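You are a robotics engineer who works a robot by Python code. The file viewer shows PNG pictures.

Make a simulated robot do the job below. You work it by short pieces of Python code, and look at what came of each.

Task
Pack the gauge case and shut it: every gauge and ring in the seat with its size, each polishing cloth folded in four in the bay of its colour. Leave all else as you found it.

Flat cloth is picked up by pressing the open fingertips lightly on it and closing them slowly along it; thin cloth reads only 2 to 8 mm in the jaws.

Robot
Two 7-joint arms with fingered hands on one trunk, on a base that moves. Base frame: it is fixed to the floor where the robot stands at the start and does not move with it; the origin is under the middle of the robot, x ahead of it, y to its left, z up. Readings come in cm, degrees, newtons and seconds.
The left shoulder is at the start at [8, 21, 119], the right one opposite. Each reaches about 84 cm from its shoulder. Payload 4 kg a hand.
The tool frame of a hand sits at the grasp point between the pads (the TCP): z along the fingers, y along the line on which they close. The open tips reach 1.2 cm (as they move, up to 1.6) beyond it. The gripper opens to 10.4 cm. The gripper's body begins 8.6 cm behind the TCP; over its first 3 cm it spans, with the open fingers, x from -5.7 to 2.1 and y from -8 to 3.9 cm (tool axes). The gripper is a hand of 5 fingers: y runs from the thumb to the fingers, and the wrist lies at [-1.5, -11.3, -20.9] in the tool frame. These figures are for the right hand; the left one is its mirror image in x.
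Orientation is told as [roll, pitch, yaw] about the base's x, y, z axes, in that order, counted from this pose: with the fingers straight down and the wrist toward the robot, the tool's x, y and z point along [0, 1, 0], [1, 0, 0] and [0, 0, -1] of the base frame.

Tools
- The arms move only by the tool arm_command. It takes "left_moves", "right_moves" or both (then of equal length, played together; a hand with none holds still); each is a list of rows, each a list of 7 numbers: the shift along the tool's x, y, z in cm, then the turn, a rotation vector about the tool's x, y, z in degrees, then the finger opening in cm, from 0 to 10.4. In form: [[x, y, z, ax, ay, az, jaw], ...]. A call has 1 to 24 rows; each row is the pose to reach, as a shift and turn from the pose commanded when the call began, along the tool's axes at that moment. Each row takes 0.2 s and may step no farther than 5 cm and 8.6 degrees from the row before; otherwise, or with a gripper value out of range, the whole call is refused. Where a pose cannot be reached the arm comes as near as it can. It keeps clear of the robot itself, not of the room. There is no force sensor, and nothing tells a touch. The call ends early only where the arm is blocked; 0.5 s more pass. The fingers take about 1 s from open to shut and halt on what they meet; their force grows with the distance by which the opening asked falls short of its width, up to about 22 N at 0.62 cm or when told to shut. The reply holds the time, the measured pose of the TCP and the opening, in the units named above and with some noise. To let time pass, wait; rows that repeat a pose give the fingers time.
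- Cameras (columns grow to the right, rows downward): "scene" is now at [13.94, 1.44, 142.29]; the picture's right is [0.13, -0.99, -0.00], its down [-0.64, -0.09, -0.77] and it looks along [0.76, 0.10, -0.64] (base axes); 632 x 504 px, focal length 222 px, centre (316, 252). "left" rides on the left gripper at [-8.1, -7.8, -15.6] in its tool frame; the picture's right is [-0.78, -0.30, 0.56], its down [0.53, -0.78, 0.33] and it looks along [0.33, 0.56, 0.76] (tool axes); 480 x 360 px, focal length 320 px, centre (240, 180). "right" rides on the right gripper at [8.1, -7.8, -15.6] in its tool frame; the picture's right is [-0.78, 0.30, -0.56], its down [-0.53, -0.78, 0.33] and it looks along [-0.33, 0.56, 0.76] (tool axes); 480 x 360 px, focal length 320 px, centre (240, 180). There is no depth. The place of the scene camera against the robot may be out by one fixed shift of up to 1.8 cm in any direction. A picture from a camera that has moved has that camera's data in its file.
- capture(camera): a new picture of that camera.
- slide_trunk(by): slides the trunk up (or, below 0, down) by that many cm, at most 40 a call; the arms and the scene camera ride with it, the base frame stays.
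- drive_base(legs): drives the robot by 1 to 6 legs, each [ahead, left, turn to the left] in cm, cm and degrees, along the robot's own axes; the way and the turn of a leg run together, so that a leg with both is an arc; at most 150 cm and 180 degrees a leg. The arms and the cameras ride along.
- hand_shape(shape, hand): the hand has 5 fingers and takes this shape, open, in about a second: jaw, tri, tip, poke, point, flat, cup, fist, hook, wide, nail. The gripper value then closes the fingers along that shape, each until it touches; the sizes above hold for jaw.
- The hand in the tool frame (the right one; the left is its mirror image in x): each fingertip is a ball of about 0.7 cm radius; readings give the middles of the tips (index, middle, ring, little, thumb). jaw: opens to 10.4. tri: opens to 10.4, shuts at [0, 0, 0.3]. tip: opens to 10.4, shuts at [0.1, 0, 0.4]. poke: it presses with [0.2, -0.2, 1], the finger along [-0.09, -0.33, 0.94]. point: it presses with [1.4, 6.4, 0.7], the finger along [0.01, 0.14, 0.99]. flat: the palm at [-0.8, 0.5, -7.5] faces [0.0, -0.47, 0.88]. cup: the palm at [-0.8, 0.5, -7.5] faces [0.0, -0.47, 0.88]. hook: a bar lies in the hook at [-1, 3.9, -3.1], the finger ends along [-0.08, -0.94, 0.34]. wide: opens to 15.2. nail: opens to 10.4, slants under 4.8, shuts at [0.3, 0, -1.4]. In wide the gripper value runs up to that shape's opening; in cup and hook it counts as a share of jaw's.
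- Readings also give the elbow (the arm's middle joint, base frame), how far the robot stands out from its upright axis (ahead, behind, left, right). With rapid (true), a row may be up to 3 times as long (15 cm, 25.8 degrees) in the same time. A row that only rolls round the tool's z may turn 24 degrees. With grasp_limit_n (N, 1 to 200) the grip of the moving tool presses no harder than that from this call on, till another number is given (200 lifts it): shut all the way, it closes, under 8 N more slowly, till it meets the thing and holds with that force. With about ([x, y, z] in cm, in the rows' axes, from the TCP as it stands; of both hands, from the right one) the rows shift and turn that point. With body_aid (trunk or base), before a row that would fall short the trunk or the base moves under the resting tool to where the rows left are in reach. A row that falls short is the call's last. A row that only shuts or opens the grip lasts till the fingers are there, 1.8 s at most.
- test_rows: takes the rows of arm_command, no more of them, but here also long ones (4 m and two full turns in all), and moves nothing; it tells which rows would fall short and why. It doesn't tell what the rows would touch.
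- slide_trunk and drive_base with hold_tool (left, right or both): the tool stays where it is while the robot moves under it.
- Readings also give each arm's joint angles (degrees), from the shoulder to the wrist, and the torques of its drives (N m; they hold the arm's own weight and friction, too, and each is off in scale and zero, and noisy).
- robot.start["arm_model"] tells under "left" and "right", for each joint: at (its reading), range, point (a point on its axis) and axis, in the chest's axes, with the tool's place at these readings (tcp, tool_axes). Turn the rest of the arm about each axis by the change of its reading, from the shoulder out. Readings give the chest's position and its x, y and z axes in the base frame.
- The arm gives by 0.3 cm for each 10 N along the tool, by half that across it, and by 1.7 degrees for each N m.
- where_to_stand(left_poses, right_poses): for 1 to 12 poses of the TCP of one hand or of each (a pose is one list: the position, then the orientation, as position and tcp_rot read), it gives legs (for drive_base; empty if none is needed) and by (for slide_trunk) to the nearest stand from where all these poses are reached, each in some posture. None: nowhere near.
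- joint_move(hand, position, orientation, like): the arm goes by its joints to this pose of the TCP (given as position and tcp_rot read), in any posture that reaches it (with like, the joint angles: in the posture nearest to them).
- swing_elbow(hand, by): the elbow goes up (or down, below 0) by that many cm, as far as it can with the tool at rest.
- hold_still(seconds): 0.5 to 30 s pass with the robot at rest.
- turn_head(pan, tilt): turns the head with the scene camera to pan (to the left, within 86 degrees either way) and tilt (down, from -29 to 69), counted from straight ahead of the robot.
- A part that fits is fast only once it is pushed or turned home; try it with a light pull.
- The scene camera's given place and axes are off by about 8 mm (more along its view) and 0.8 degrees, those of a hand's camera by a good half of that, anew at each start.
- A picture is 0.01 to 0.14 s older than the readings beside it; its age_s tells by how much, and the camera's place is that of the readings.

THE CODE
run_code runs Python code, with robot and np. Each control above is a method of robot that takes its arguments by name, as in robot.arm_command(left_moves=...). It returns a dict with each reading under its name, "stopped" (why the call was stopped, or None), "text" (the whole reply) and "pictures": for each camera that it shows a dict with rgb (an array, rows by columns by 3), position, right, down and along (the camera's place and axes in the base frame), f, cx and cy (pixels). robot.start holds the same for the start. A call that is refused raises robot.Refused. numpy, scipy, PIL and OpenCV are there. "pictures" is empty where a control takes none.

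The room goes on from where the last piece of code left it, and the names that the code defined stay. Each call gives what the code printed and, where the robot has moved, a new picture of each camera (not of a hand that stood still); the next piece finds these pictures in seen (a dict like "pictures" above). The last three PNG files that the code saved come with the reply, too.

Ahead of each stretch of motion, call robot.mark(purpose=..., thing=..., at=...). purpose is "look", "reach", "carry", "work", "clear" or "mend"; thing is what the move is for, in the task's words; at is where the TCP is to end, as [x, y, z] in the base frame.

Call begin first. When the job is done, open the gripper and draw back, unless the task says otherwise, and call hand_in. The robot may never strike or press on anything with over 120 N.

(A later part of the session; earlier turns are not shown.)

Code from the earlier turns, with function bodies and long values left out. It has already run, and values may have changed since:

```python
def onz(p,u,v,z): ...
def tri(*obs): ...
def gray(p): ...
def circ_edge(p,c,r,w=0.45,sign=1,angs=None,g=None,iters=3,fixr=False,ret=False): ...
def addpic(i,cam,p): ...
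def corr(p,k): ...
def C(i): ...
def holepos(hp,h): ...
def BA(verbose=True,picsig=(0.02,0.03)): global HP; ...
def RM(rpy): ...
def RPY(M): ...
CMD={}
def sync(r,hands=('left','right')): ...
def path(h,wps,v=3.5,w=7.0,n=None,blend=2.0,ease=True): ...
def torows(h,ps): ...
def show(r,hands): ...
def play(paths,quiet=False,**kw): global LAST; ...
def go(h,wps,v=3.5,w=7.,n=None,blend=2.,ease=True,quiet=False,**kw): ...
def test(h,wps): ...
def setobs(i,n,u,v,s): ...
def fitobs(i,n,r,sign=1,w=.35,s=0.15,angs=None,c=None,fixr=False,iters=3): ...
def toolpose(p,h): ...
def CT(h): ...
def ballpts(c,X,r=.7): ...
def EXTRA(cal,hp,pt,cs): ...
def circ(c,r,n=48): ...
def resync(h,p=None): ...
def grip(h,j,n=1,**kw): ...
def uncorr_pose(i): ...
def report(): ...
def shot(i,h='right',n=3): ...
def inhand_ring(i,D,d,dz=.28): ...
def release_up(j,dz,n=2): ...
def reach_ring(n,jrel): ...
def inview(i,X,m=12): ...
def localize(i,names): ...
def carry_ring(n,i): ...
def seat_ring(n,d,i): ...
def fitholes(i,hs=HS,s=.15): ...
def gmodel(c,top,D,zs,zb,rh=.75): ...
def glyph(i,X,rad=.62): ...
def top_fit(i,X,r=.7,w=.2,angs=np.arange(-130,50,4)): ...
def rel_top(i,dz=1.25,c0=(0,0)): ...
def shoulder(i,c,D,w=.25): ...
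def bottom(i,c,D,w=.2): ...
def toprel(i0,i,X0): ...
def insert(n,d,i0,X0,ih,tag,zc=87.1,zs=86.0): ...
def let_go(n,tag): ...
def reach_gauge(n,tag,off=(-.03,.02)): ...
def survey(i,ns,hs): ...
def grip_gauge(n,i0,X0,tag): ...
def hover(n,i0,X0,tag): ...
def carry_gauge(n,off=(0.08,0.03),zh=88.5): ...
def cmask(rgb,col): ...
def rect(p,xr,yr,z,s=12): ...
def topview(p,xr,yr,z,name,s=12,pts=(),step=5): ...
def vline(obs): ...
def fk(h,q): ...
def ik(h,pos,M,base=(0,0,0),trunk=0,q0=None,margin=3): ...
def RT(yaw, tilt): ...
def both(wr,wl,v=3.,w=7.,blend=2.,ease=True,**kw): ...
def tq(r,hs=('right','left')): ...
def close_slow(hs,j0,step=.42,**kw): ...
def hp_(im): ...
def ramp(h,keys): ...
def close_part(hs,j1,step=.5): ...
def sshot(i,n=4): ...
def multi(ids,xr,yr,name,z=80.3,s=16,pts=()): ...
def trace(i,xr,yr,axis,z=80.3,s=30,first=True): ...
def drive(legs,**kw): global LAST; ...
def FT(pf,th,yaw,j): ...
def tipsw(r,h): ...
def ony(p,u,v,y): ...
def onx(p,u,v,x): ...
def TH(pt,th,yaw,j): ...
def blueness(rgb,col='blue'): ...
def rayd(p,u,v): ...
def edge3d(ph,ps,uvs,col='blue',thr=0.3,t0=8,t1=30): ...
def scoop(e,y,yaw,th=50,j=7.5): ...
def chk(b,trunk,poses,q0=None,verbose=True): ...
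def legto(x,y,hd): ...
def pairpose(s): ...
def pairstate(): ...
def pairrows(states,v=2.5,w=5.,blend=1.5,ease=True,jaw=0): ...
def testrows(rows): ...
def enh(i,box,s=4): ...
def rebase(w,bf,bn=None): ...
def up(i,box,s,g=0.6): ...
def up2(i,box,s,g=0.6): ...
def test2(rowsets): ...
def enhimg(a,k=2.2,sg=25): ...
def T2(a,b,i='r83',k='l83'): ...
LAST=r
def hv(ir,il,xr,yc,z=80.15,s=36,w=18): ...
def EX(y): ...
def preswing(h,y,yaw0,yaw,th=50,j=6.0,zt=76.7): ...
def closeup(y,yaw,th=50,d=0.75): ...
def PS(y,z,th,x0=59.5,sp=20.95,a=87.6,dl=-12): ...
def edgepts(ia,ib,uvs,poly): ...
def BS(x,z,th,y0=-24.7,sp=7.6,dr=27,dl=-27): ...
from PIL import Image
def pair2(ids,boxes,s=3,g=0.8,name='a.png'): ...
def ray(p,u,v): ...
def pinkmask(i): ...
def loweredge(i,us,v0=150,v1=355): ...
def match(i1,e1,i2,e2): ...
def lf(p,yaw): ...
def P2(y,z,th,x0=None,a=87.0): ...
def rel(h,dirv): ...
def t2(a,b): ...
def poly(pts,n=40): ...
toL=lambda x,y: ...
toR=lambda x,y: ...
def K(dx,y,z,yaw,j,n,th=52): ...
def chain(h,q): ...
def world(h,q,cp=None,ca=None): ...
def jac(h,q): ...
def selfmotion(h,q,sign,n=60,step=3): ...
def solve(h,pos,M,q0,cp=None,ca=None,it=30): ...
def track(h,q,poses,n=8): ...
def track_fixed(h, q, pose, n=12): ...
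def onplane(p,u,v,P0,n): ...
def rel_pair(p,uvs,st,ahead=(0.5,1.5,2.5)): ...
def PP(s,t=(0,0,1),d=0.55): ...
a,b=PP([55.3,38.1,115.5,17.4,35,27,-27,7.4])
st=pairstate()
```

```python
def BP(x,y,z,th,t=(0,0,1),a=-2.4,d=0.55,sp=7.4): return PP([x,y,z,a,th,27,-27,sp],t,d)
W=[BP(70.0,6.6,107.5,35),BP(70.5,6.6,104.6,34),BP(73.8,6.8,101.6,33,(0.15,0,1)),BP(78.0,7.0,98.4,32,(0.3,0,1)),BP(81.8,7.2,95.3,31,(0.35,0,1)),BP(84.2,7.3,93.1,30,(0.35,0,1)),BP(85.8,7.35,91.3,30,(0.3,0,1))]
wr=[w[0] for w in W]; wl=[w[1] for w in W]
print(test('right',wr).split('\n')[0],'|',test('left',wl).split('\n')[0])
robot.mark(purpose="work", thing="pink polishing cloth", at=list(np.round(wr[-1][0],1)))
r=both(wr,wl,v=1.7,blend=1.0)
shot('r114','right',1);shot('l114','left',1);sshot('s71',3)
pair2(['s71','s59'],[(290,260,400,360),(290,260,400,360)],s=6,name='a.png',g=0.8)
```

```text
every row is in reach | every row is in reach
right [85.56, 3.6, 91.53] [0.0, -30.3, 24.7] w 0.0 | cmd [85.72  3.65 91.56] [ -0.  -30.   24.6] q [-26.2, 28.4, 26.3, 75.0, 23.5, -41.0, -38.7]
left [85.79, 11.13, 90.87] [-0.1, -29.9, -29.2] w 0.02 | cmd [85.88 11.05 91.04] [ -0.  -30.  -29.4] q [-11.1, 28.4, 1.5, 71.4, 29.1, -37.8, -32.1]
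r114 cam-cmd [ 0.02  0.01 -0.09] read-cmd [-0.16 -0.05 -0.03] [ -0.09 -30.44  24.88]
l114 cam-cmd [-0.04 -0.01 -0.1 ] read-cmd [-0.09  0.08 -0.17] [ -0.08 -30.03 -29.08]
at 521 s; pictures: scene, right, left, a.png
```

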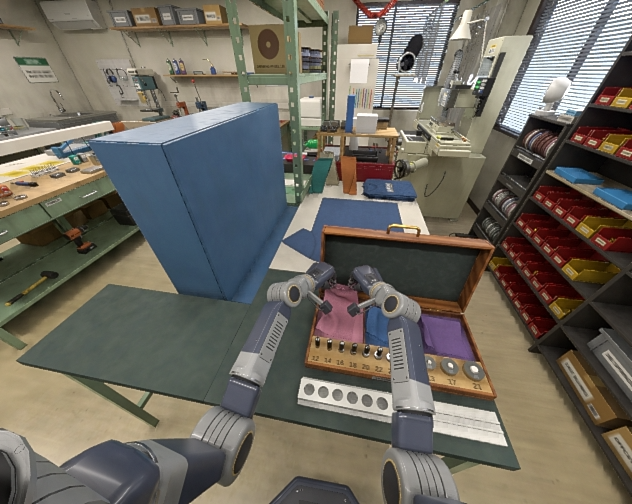

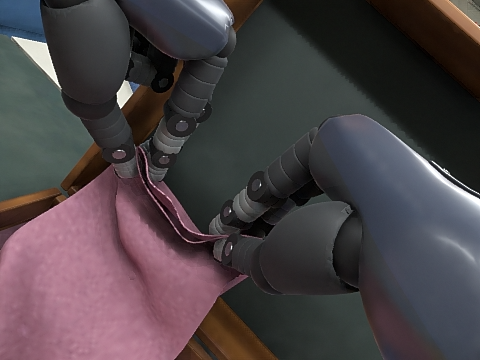

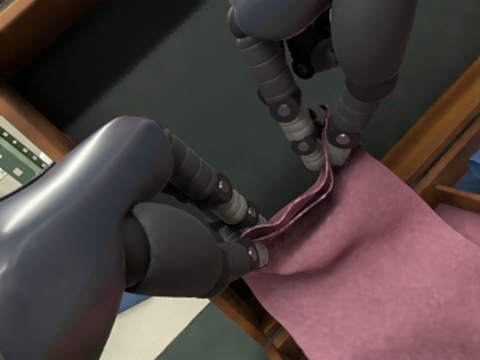

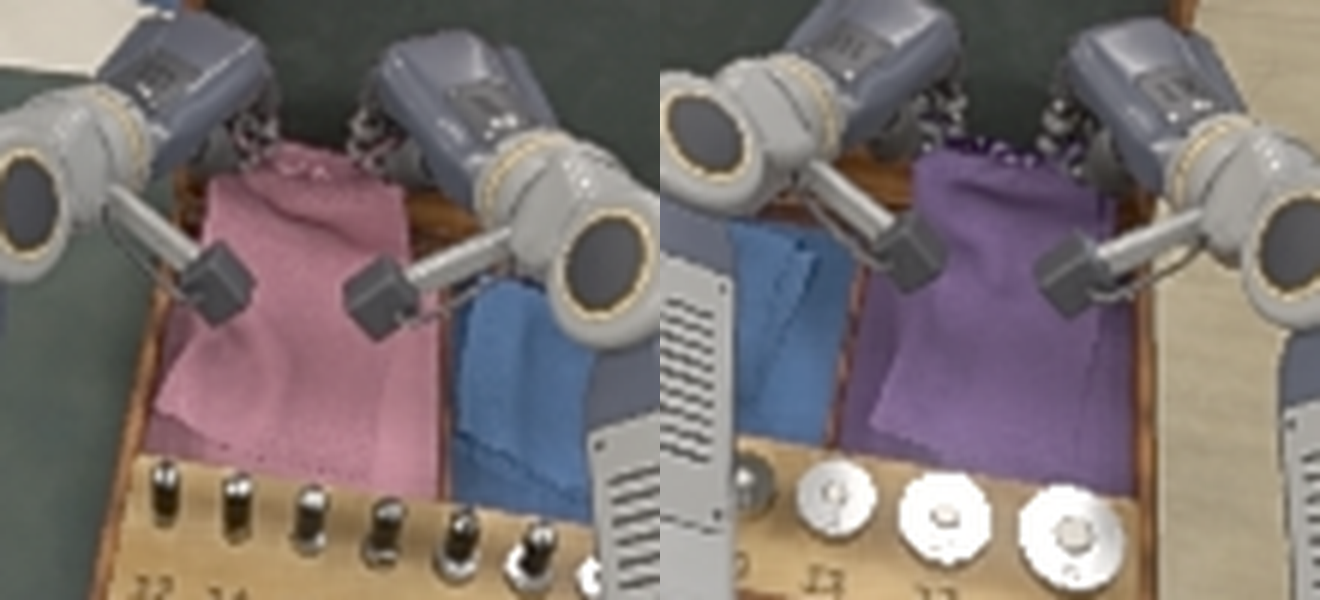

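```python
sshot('s72',6)
p=dict(C('s72')); 
a=p['rgb'].astype(float)
topview(p,(66,90),(-4,19),81.4,'a.png',s=30)
im=np.array(Image.open('a.png').convert('RGB')).astype(float)
g=im.mean(2); lo,hi=np.percentile(g[150:520,140:560],[1,99])
im2=np.clip((im-lo*0.85)/(hi*1.25-lo*0.85),0,1)*255
Image.fromarray(im2.astype(np.uint8)).save('b.png')
```

```text
at 521 s; pictures: a.png, b.png
```

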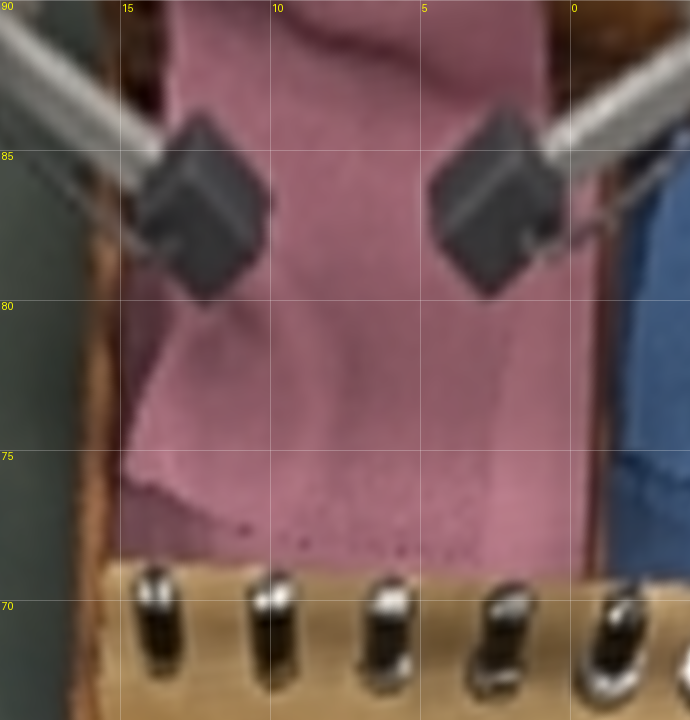

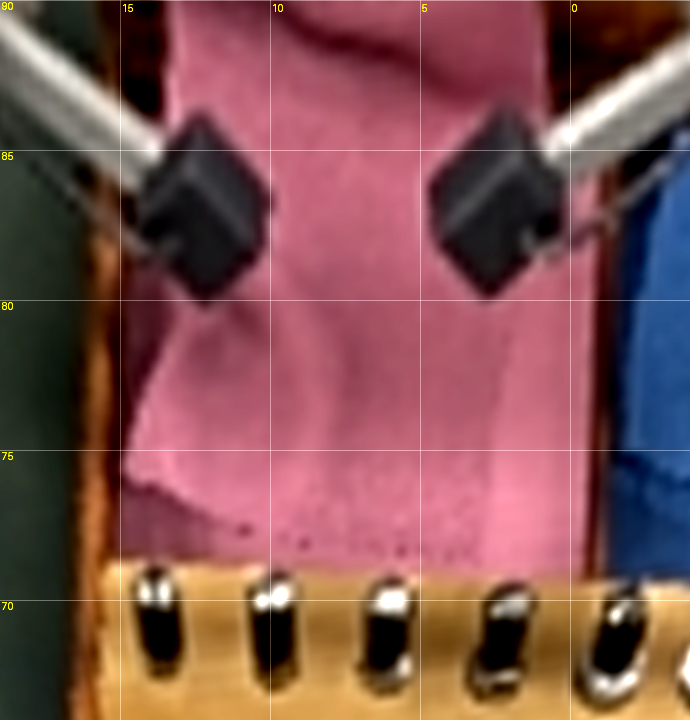

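```python
def tool_pts(camid,h,uvs):
    p=C(camid); P=np.array(LAST[h+'_position']); M=RM(LAST[h+'_tcp_rot']); out=[]
    for uv in uvs:
        X=onplane(p,*uv,P,M[:,0]); out.append(M.T@(X-P))
    return np.array(out)
oL=tool_pts('r114','left',[(117,177),(105,158),(88,132),(68,108),(62,92),(48,50),(41,10)])
oR=tool_pts('l114','right',[(345,165),(360,143),(378,115),(394,96),(402,70),(412,35),(418,5)])
print(np.round(oL,1)); print(np.round(oR,1))
for th in (25,30,33,37,40):
    t=np.radians(th); o=oL
    print(th,[(round(float(-y*np.cos(t)-z*np.sin(t)),1),round(float(y*np.sin(t)-z*np.cos(t)),1)) for _,y,z in o])
p=C('s72')
for uv in [(317.5,339.5),(329.5,341.5),(342,343.5),(354.5,345.5),(367.5,347.5)]: print(np.round(onz(p,*uv,87.15),1))
```

```text
[[ 0.  -1.4  1.4]
 [ 0.  -2.  -0.4]
 [ 0.  -2.7 -2.5]
 [ 0.  -3.4 -4. ]
 [ 0.  -3.6 -4.9]
 [ 0.  -3.8 -6.9]
 [ 0.  -3.8 -8.4]]
[[ 0.  -1.2  1.5]
 [-0.  -2.  -0.5]
 [-0.  -2.8 -2.6]
 [-0.  -3.4 -3.8]
 [-0.  -3.6 -5.2]
 [ 0.  -3.7 -6.7]
 [ 0.  -3.8 -7.8]]
25 [(0.7, -1.9), (2.0, -0.5), (3.5, 1.1), (4.8, 2.2), (5.3, 3.0), (6.3, 4.6), (7.0, 6.0)]
30 [(0.5, -1.9), (2.0, -0.7), (3.6, 0.8), (5.0, 1.8), (5.6, 2.5), (6.7, 4.1), (7.5, 5.4)]
33 [(0.4, -2.0), (1.9, -0.8), (3.6, 0.6), (5.1, 1.5), (5.7, 2.2), (6.9, 3.7), (7.7, 5.0)]
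37 [(0.3, -2.0), (1.9, -0.9), (3.7, 0.3), (5.2, 1.2), (5.8, 1.8), (7.2, 3.2), (8.1, 4.4)]
40 [(0.2, -2.0), (1.8, -1.0), (3.7, 0.1), (5.2, 0.9), (5.9, 1.5), (7.3, 2.8), (8.3, 4.0)]
[67.  13.5 87.2]
[66.8 10.  87.2]
[66.7  6.4 87.2]
[66.5  2.8 87.2]
[66.4 -0.8 87.2]
at 521 s; pictures: none, as the robot has not moved
```

```python
def BQ(x,y,z,th,a,t=(0,0,1),d=0.0,sp=7.4,yr=23.5,yl=-30.5): return PP([x,y,z,a,th,yr-a,yl-a,sp],t,d)
W=[BQ(83.2,7.55,91.0,30,-3,(0,0,1),0.5),BQ(78.4,8.2,88.9,32,-5.5,(0,0,1),0.3),BQ(75.1,8.6,86.0,34,-7.3),BQ(74.5,8.7,84.7,34,-7.7)]
wr=[w[0] for w in W]; wl=[w[1] for w in W]
print(test('right',wr).split('\n')[0],'|',test('left',wl).split('\n')[0])
robot.mark(purpose="work", thing="pink polishing cloth", at=list(np.round(wr[-1][0],1)))
r=both(wr,wl,v=1.4,blend=1.3)
shot('r115','right',2);shot('l115','left',2);sshot('s73',3)
pair2(['l115','r115'],[(180,100,480,360),(0,100,300,360)],s=2,name='a.png',g=0.7)
```

```text
every row is in reach | every row is in reach
right [74.0, 5.0, 84.68] [0.2, -34.1, 23.1] w 0.0 | cmd [74.    5.03 84.7 ] [  0.  -34.   23.5] q [-38.3, 1.3, 23.4, 88.7, 23.0, -20.5, -24.8]
left [74.76, 12.41, 84.59] [-0.3, -33.6, -30.2] w 0.02 | cmd [75.   12.37 84.7 ] [ -0.  -34.  -30.5] q [-9.4, 4.3, -0.7, 85.8, 44.6, -27.8, -47.8]
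r115 cam-cmd [ 0.06 -0.12 -0.09] read-cmd [-0.   -0.03 -0.02] [  0.11 -34.12  23.08]
l115 cam-cmd [-0.08 -0.08 -0.15] read-cmd [-0.24  0.04 -0.11] [ -0.2  -33.63 -30.41]
at 524 s; pictures: scene, right, left, a.png
```

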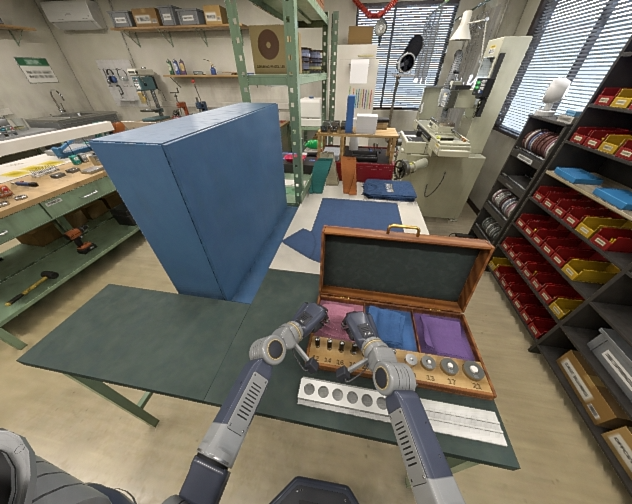

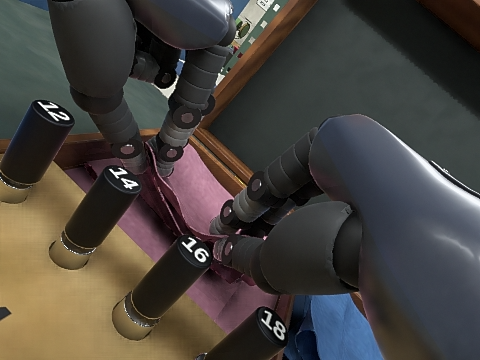

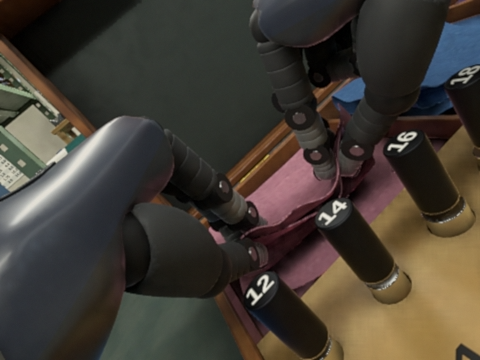

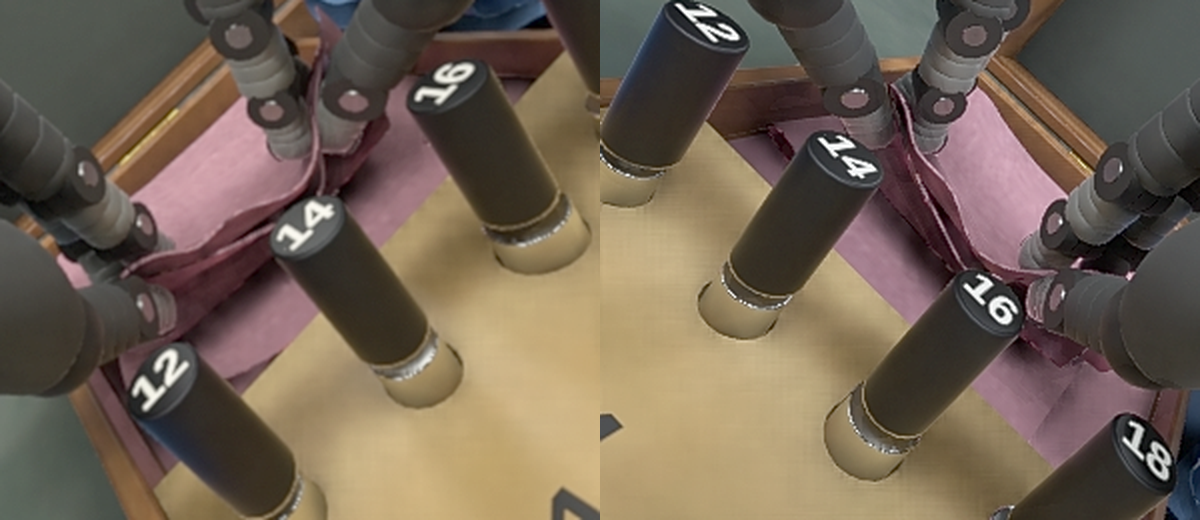

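```python
def rel2(h):
    p,R,_=CMD[h]; p=p.copy(); R=R.copy(); yaw=np.radians(RPY(R)[2]); d=-np.array([np.cos(yaw),np.sin(yaw),0])
    p1=p-0.3*d+[0,0,0.3]
    return ramp(h,[(p-0.15*d+[0,0,0.15],R,1.0,1),(p1,R,2.0,1),(p1,R,2.2,1),(p1+1.6*d+[0,0,2.5],R,2.2,3),(p1+4.0*d+[0,0,10.5],R,2.2,4)])
robot.mark(purpose="clear", thing="pink polishing cloth", at=[70.6,3.6,95.5])
r=play({'right':rel2('right'),'left':rel2('left')})
shot('r116','right',2);shot('l116','left',2);sshot('s74',4)
pair2(['l116','r116'],[(180,100,480,360),(0,100,300,360)],s=2,name='a.png',g=0.7)
```

```text
right [70.47, 3.55, 95.55] [0.1, -34.1, 23.1] w 2.16 | cmd [70.61  3.56 95.5 ] [  0.  -34.   23.5] q [-37.2, -0.5, 22.7, 111.8, 12.9, -41.2, -12.4]
left [71.77, 14.31, 95.43] [-0.2, -33.6, -30.3] w 2.1 | cmd [71.81 14.24 95.5 ] [ -0.  -34.  -30.5] q [-8.0, 3.4, 1.1, 108.2, 30.8, -46.8, -30.2]
r116 cam-cmd [-0.04 -0.08 -0.01] read-cmd [-0.14 -0.01  0.05] [ -0.02 -34.04  23.27]
l116 cam-cmd [-0.05  0.05 -0.07] read-cmd [-0.04  0.07 -0.07] [ -0.12 -33.67 -30.36]
at 527 s; pictures: scene, right, left, a.png
```

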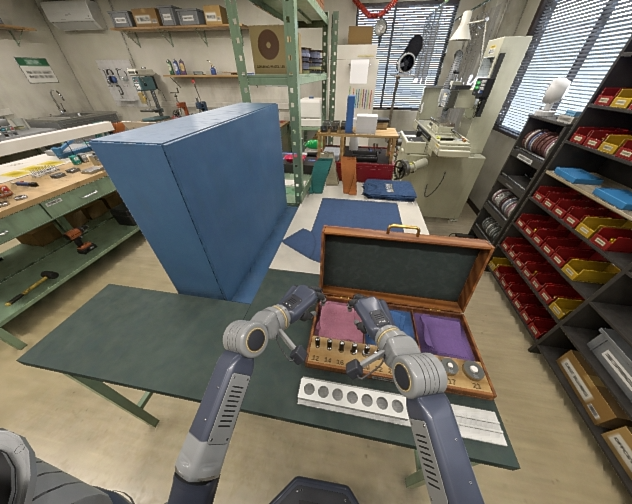

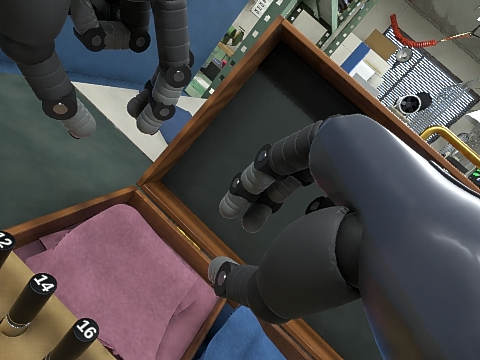

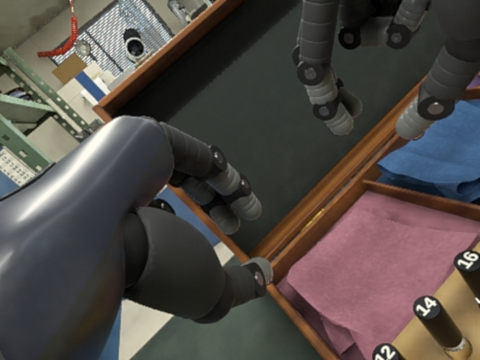

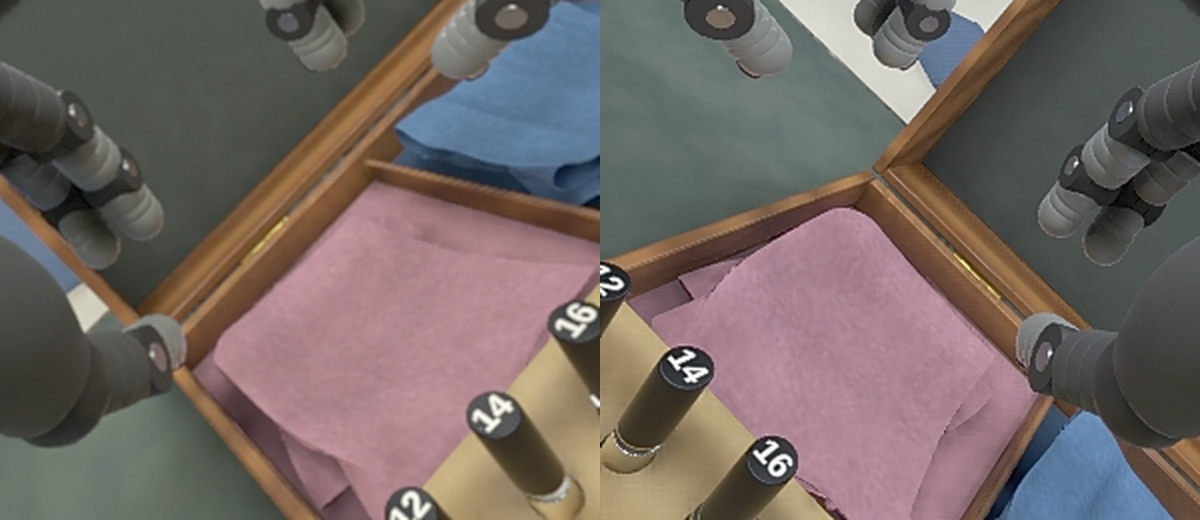

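```python
multi(['s74','r116','l116'],(66,90),(-4,19),'a.png',z=82.0,s=20)
im=np.array(Image.open('a.png').convert('RGB')).astype(float)
Image.fromarray((np.clip((im-40)/150,0,1)*255).astype(np.uint8)).save('a.png')
up('s74',(300,285,500,400),6,0.9)
```

```text
at 527 s; pictures: a.png
```

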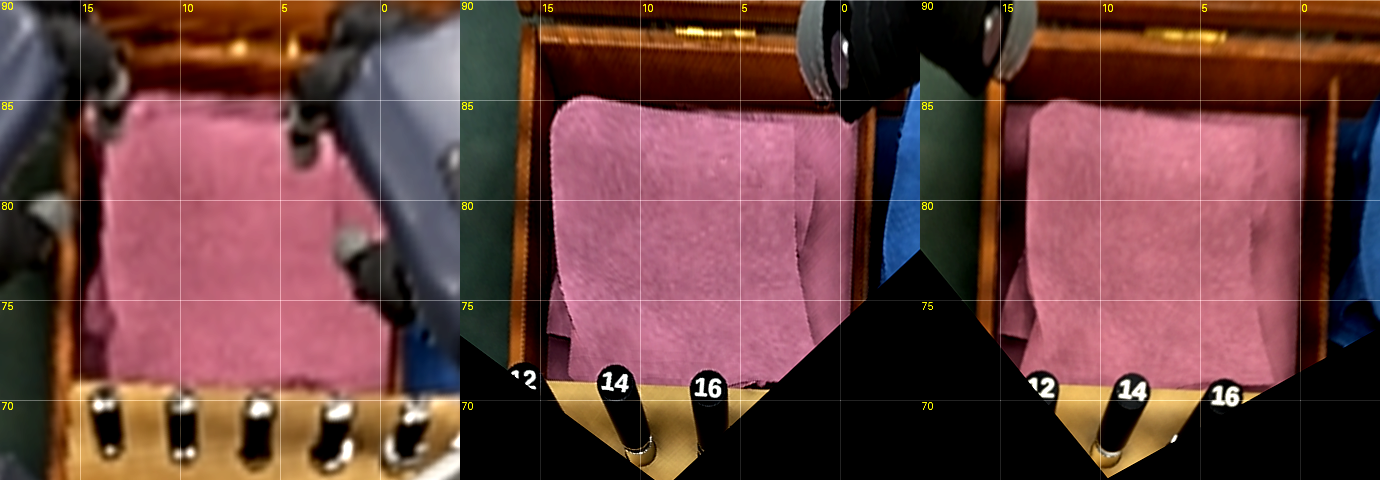

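```python
def crops(items,name,s=6,g=0.9,cols=3):
    from PIL import ImageDraw
    ims=[]
    for i,b in items:
        a=C(i)['rgb'].astype(float)/255
        im=Image.fromarray((np.clip(a**g,0,1)*255).astype(np.uint8)).crop(b).resize(((b[2]-b[0])*s,(b[3]-b[1])*s),Image.BICUBIC)
        d=ImageDraw.Draw(im)
        for u in range((b[0]//10+1)*10,b[2],10):
            d.line([((u-b[0]+0.0)*s,0),((u-b[0]+0.0)*s,6)],fill=(255,255,0)); d.text(((u-b[0])*s+2,6),str(u),fill=(255,255,0))
        for v in range((b[1]//10+1)*10,b[3],10):
            d.line([(0,(v-b[1])*s),(6,(v-b[1])*s)],fill=(255,255,0)); d.text((8,(v-b[1])*s-4),str(v),fill=(255,255,0))
        d.text((im.width-40,im.height-14),i,fill=(0,255,255)); ims.append(im)
    w=max(i.width for i in ims);h=max(i.height for i in ims); rows=(len(ims)+cols-1)//cols
    o=Image.new('RGB',(w*min(cols,len(ims)),h*rows))
    for k,im in enumerate(ims): o.paste(im,((k%cols)*w,(k//cols)*h))
    o.save(name)
crops([('s74',(375,212,435,252)),('s67',(520,225,590,270)),('s51',(320,212,380,252)),('r116',(400,110,480,170))],'a.png',s=8,cols=2)
crops([('r83',(310,0,420,80)),('l83',(70,0,180,80)),('r80',(190,120,300,200)),('l80',(190,120,300,200))],'b.png',s=6,cols=2)
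crops([('s74',(295,215,510,405))],'c.png',s=6,cols=1)
```

```text
at 527 s; pictures: a.png, b.png, c.png
```

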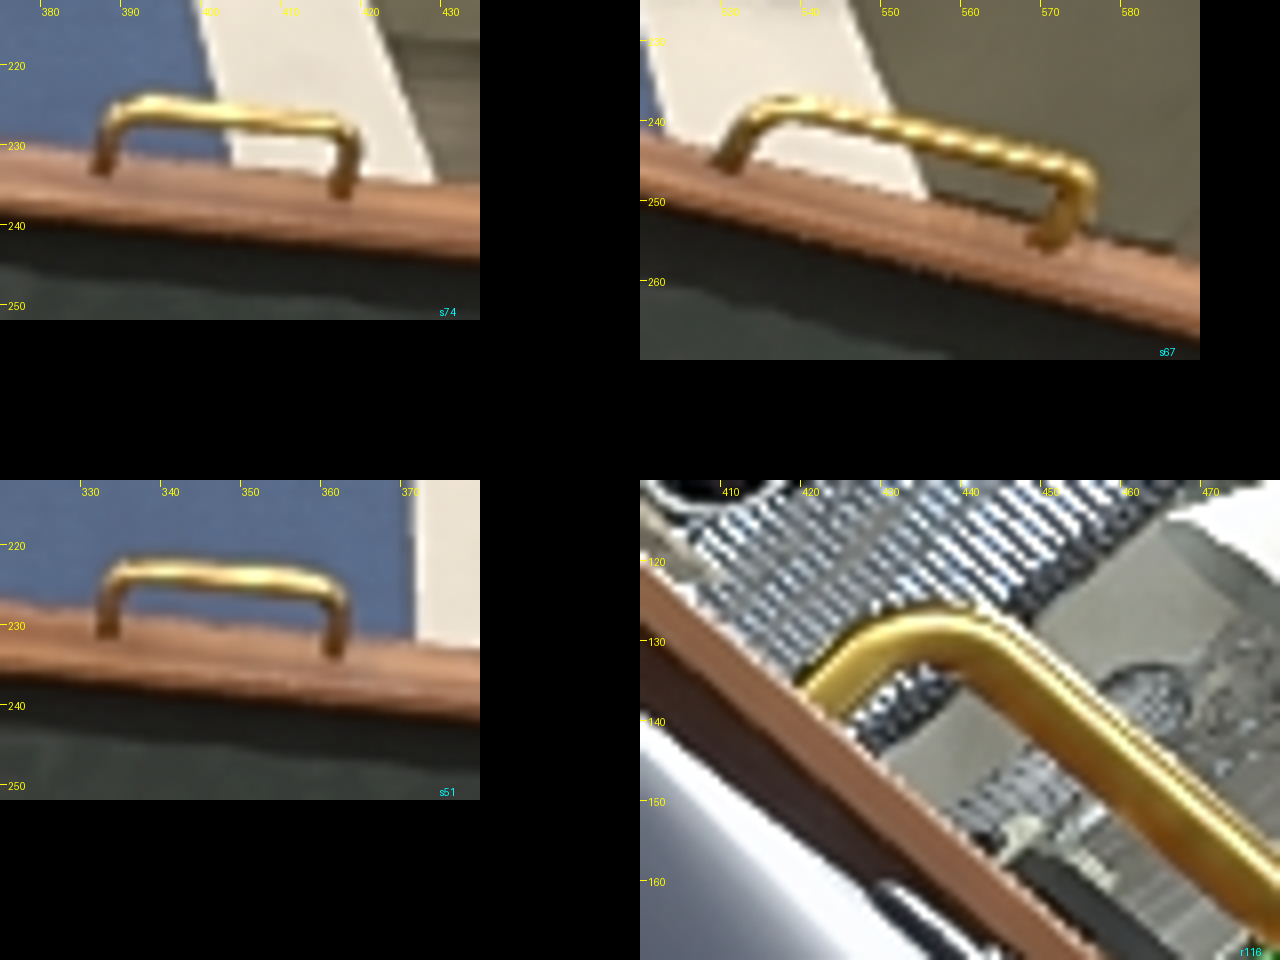

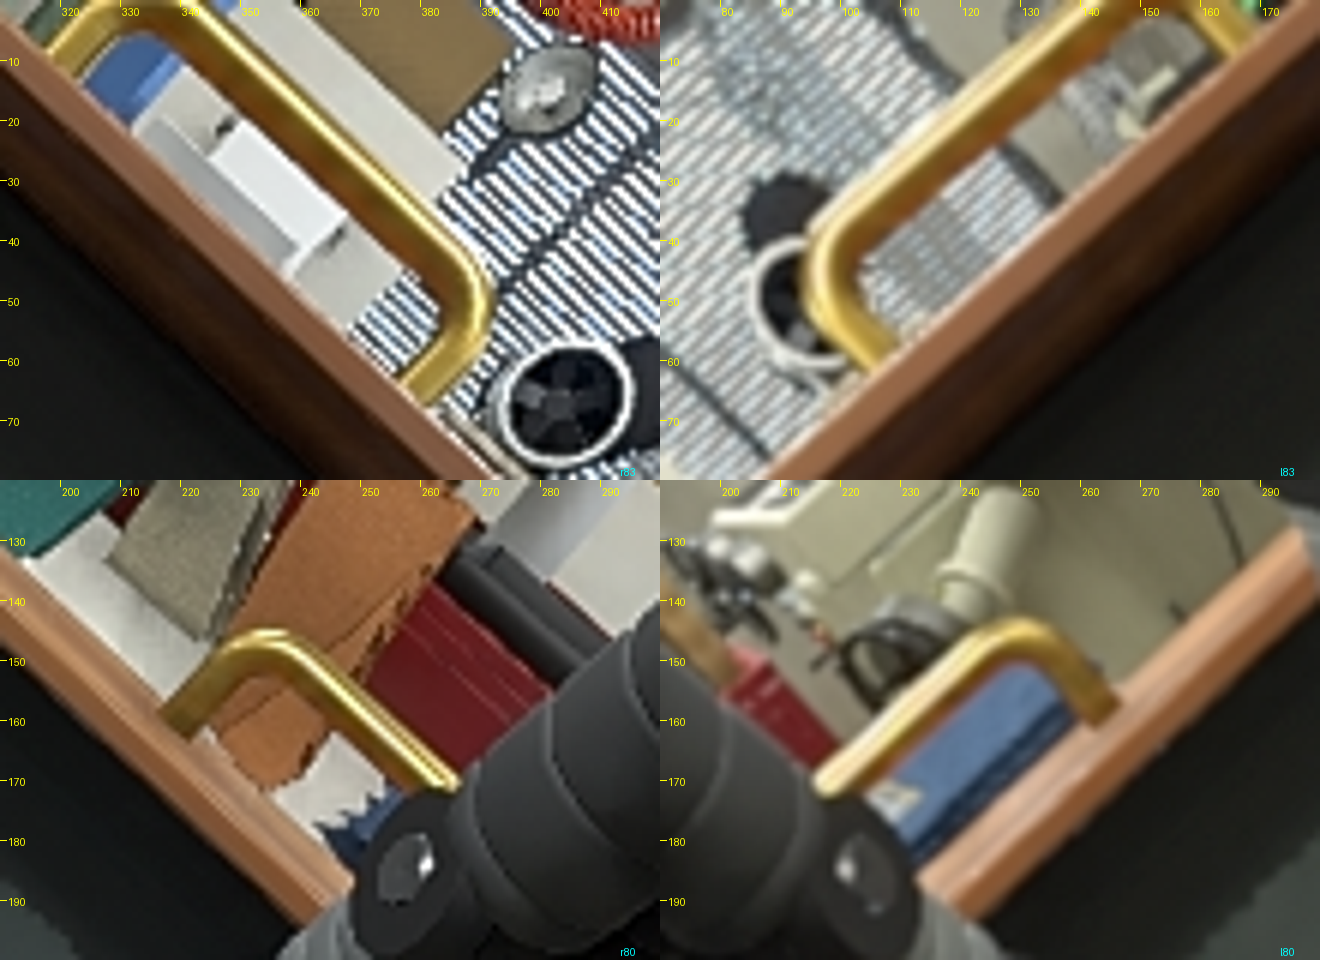

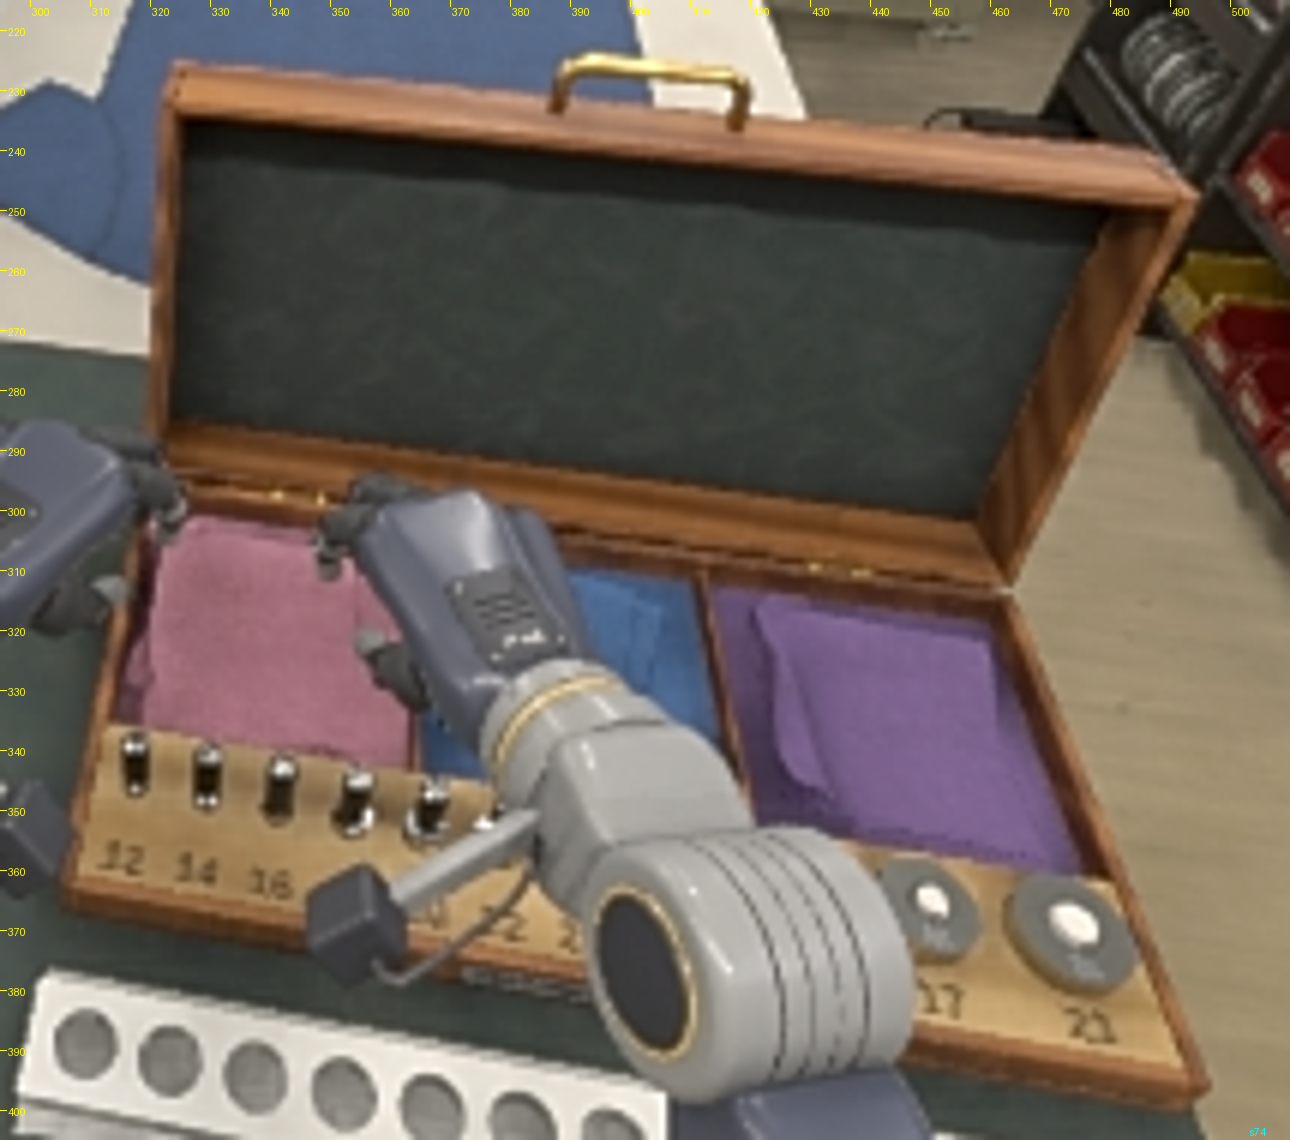

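```python
def T(obs):
    X,e=tri(*[(C(i),u,v) for i,u,v in obs]); return np.round(X,2),np.round(e,2)
LBs=[('s74',390,226.2),('s67',535,239.3),('s51',335,223.7)]; LBh=[('r116',436.5,129),('r83',332,1),('l83',97.5,45.5),('r80',235,147.8)]
RBs=[('s74',417.7,228.6),('s67',574.7,247),('s51',361,225.8)]; RBh=[('r83',388,50.3),('l83',151.5,-2),('l80',249.7,146.3)]
print('LB scene',T(LBs)); print('LB hand',T(LBh)); print('LB all',T(LBs+LBh))
print('RB scene',T(RBs)); print('RB hand',T(RBh)); print('RB all',T(RBs+RBh))
print('LF',T([('s74',387.5,233),('s67',530.8,245.5),('s51',333.3,231),('r80',219.5,160.5)]))
print('RF',T([('s74',417.5,236),('s67',570.8,255.5),('s51',361.7,233.6),('l80',264.3,159)]))
print('hinge left',T([('r116',138.5,185.5),('l116',249,255),('r114',62,190)]))
crops([('r116',(100,0,340,260)),('l116',(80,80,340,300))],'a.png',s=3,cols=2,g=0.7)
crops([('s51',(240,210,460,410))],'b.png',s=6,cols=1)
crops([('s67',(400,215,632,440))],'c.png',s=5,cols=1)
```

```text
LB scene (array([ 94.99,  -5.86, 109.87]), array([0.11, 0.07, 0.06]))
LB hand (array([ 94.18,  -5.96, 110.39]), array([0.14, 0.15, 0.03, 0.12]))
LB all (array([ 94.27,  -5.85, 110.34]), array([0.07, 0.38, 0.03, 0.27, 0.04, 0.12, 0.17]))
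RB scene (array([ 93.77, -13.95, 110.57]), array([0.12, 0.13, 0.03]))
RB hand (array([ 93.74, -14.09, 110.43]), array([0.05, 0.12, 0.09]))
RB all (array([ 93.93, -14.07, 110.45]), array([0.12, 0.17, 0.07, 0.08, 0.03, 0.19]))
LF (array([ 93.87,  -5.47, 107.99]), array([0.03, 0.17, 0.16, 0.06]))
RF (array([ 93.58, -14.55, 107.89]), array([0.04, 0.15, 0.07, 0.05]))
hinge left (array([85.31, 14.16, 85.5 ]), array([0.82, 1.17, 0.46]))
at 527 s; pictures: a.png, b.png, c.png
```

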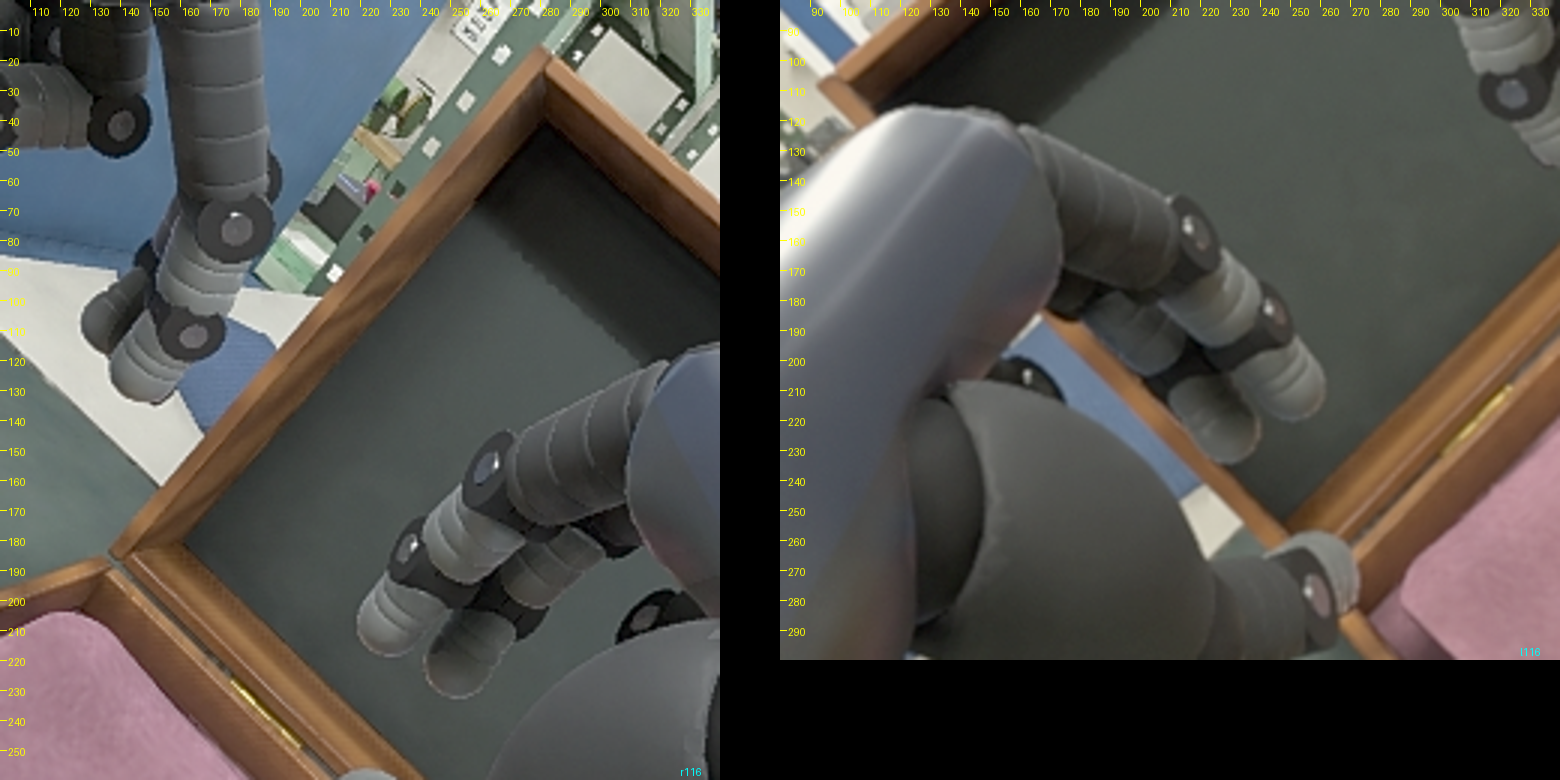

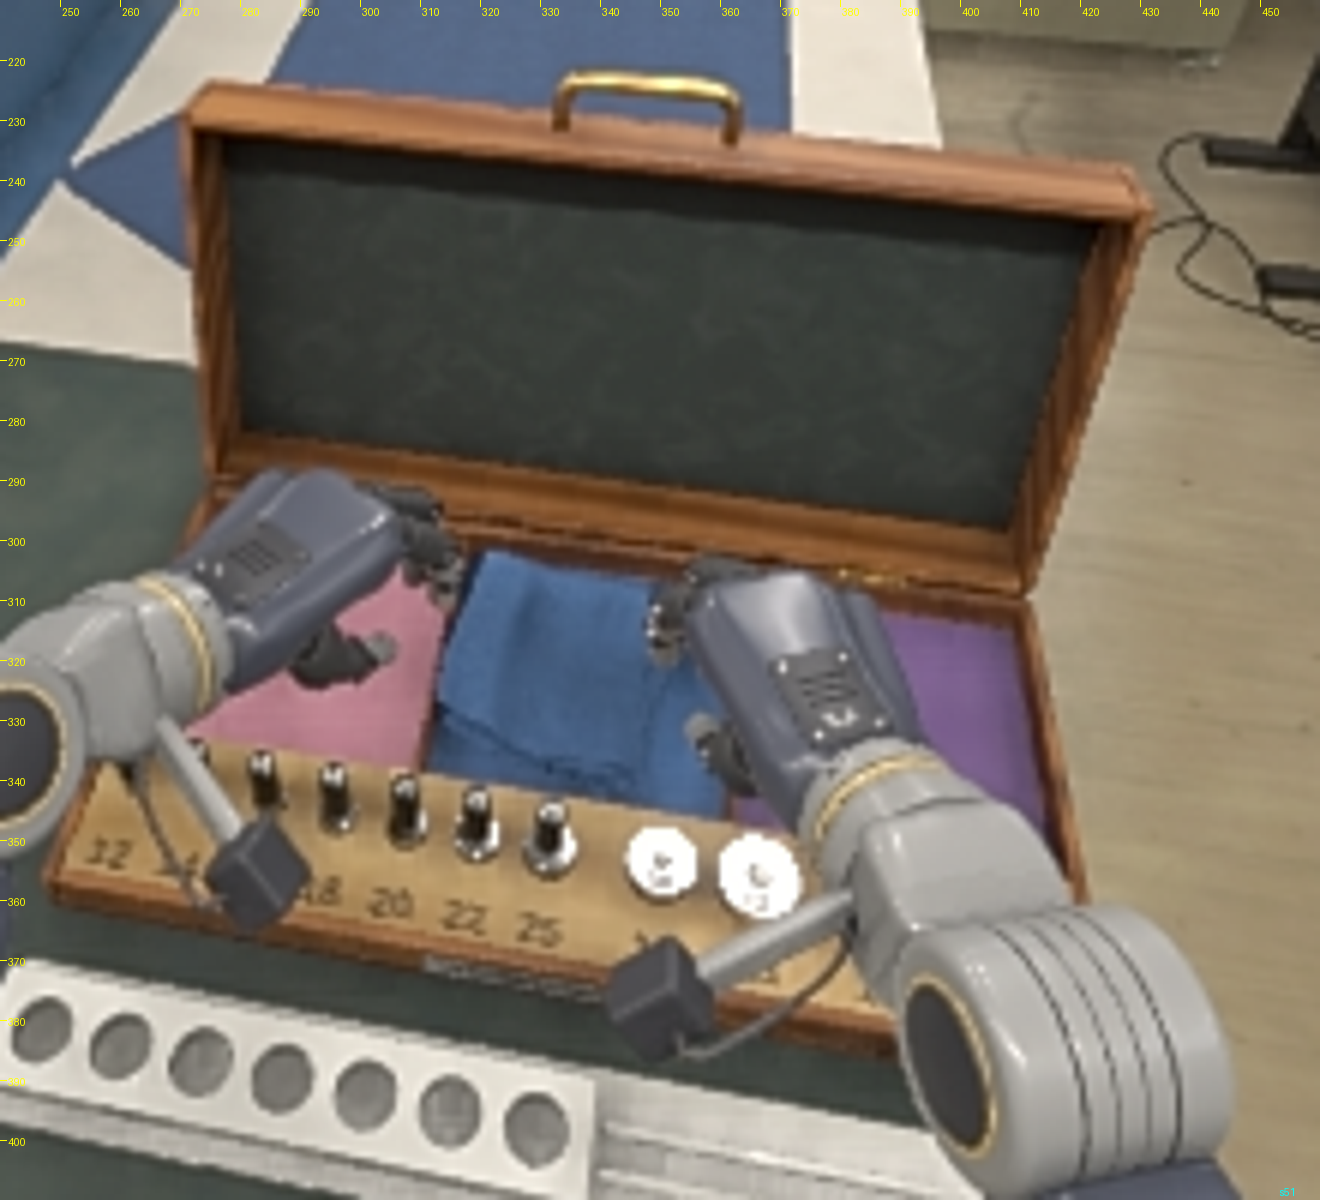

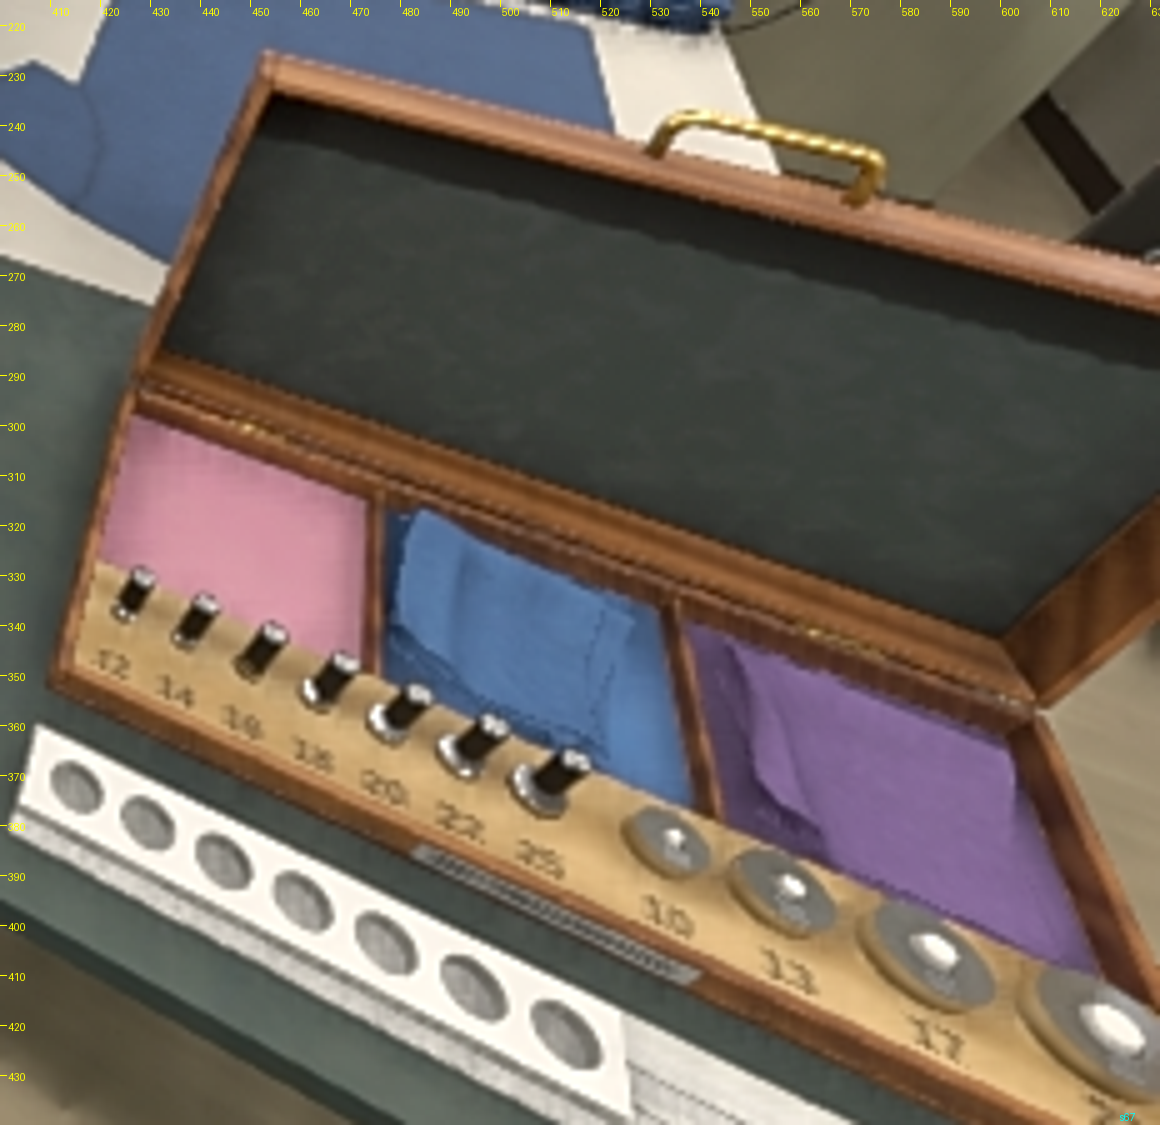

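```python
print('hinge L',T([('r116',136.5,187.5),('r114',65,193),('s67',427.5,291.5),('s74',322,292.5),('s51',275.3,289.8)]))
print('hinge L hand',T([('r116',136.5,187.5),('r114',65,193),('r115',196,128)]))
print('barrel a',T([('r116',177,226),('l116',301,231),('l115',255,180)]),'b',T([('r116',200,249),('l116',323,208.5),('l115',273,159)]))
print('hinge R',T([('s67',607,357),('s74',463,313.5),('s51',410.8,308.8)]))
print('rim L',T([('r116',282,15),('l116',93,107),('s74',322.3,231),('s51',270.3,229)]))
print('rim R',T([('s74',494.5,247.5),('s51',432.3,245),('l80',296,128)]),T([('s74',494.5,247.5),('s51',432.3,245)]))
print('back L',T([('s74',324,225),('s51',274.5,223.3),('s67',453,225)]),'back R',T([('s74',484,238.7),('s51',428,237.5)]))
print('front L',T([('s74',305.5,363.3),('s51',247.5,356.5),('s67',409.8,349.5)]),'front R',np.round(onz(C('s74'),496.5,396,82.9),1))
crops([('r96',(0,0,480,360)),('l96',(0,0,480,360)),('r97',(0,0,480,360)),('l97',(0,0,480,360)),('r98',(0,0,480,360)),('l98',(0,0,480,360))],'a.png',s=1,cols=2,g=0.7)
```

```text
hinge L (array([87.82, 14.91, 82.95]), array([0.37, 0.29, 0.16, 0.63, 0.28]))
hinge L hand (array([86.03, 14.18, 84.1 ]), array([0.51, 0.18, 0.36]))
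barrel a (array([86.75,  7.75, 82.8 ]), array([0.53, 0.44, 0.96])) b (array([87.57,  4.06, 82.34]), array([0.26, 0.16, 0.3 ]))
hinge R (array([ 85.31, -34.52,  83.21]), array([0.18, 0.27, 0.11]))
rim L (array([ 91.76,  15.03, 108.31]), array([0.11, 0.06, 0.12, 0.13]))
rim R (array([ 78.98, -23.48, 115.01]), array([2.94, 6.11, 9.  ])) (array([ 89.5 , -34.88, 108.41]), array([0.06, 0.06]))
back L (array([ 96.73,  15.08, 107.51]), array([0.02, 0.18, 0.16])) back R (array([ 96.87, -36.14, 106.23]), array([0.2, 0.2]))
front L (array([62.33, 16.65, 81.47]), array([0.25, 0.15, 0.12])) front R [ 59.8 -33.8  82.9]
at 527 s; pictures: a.png
```

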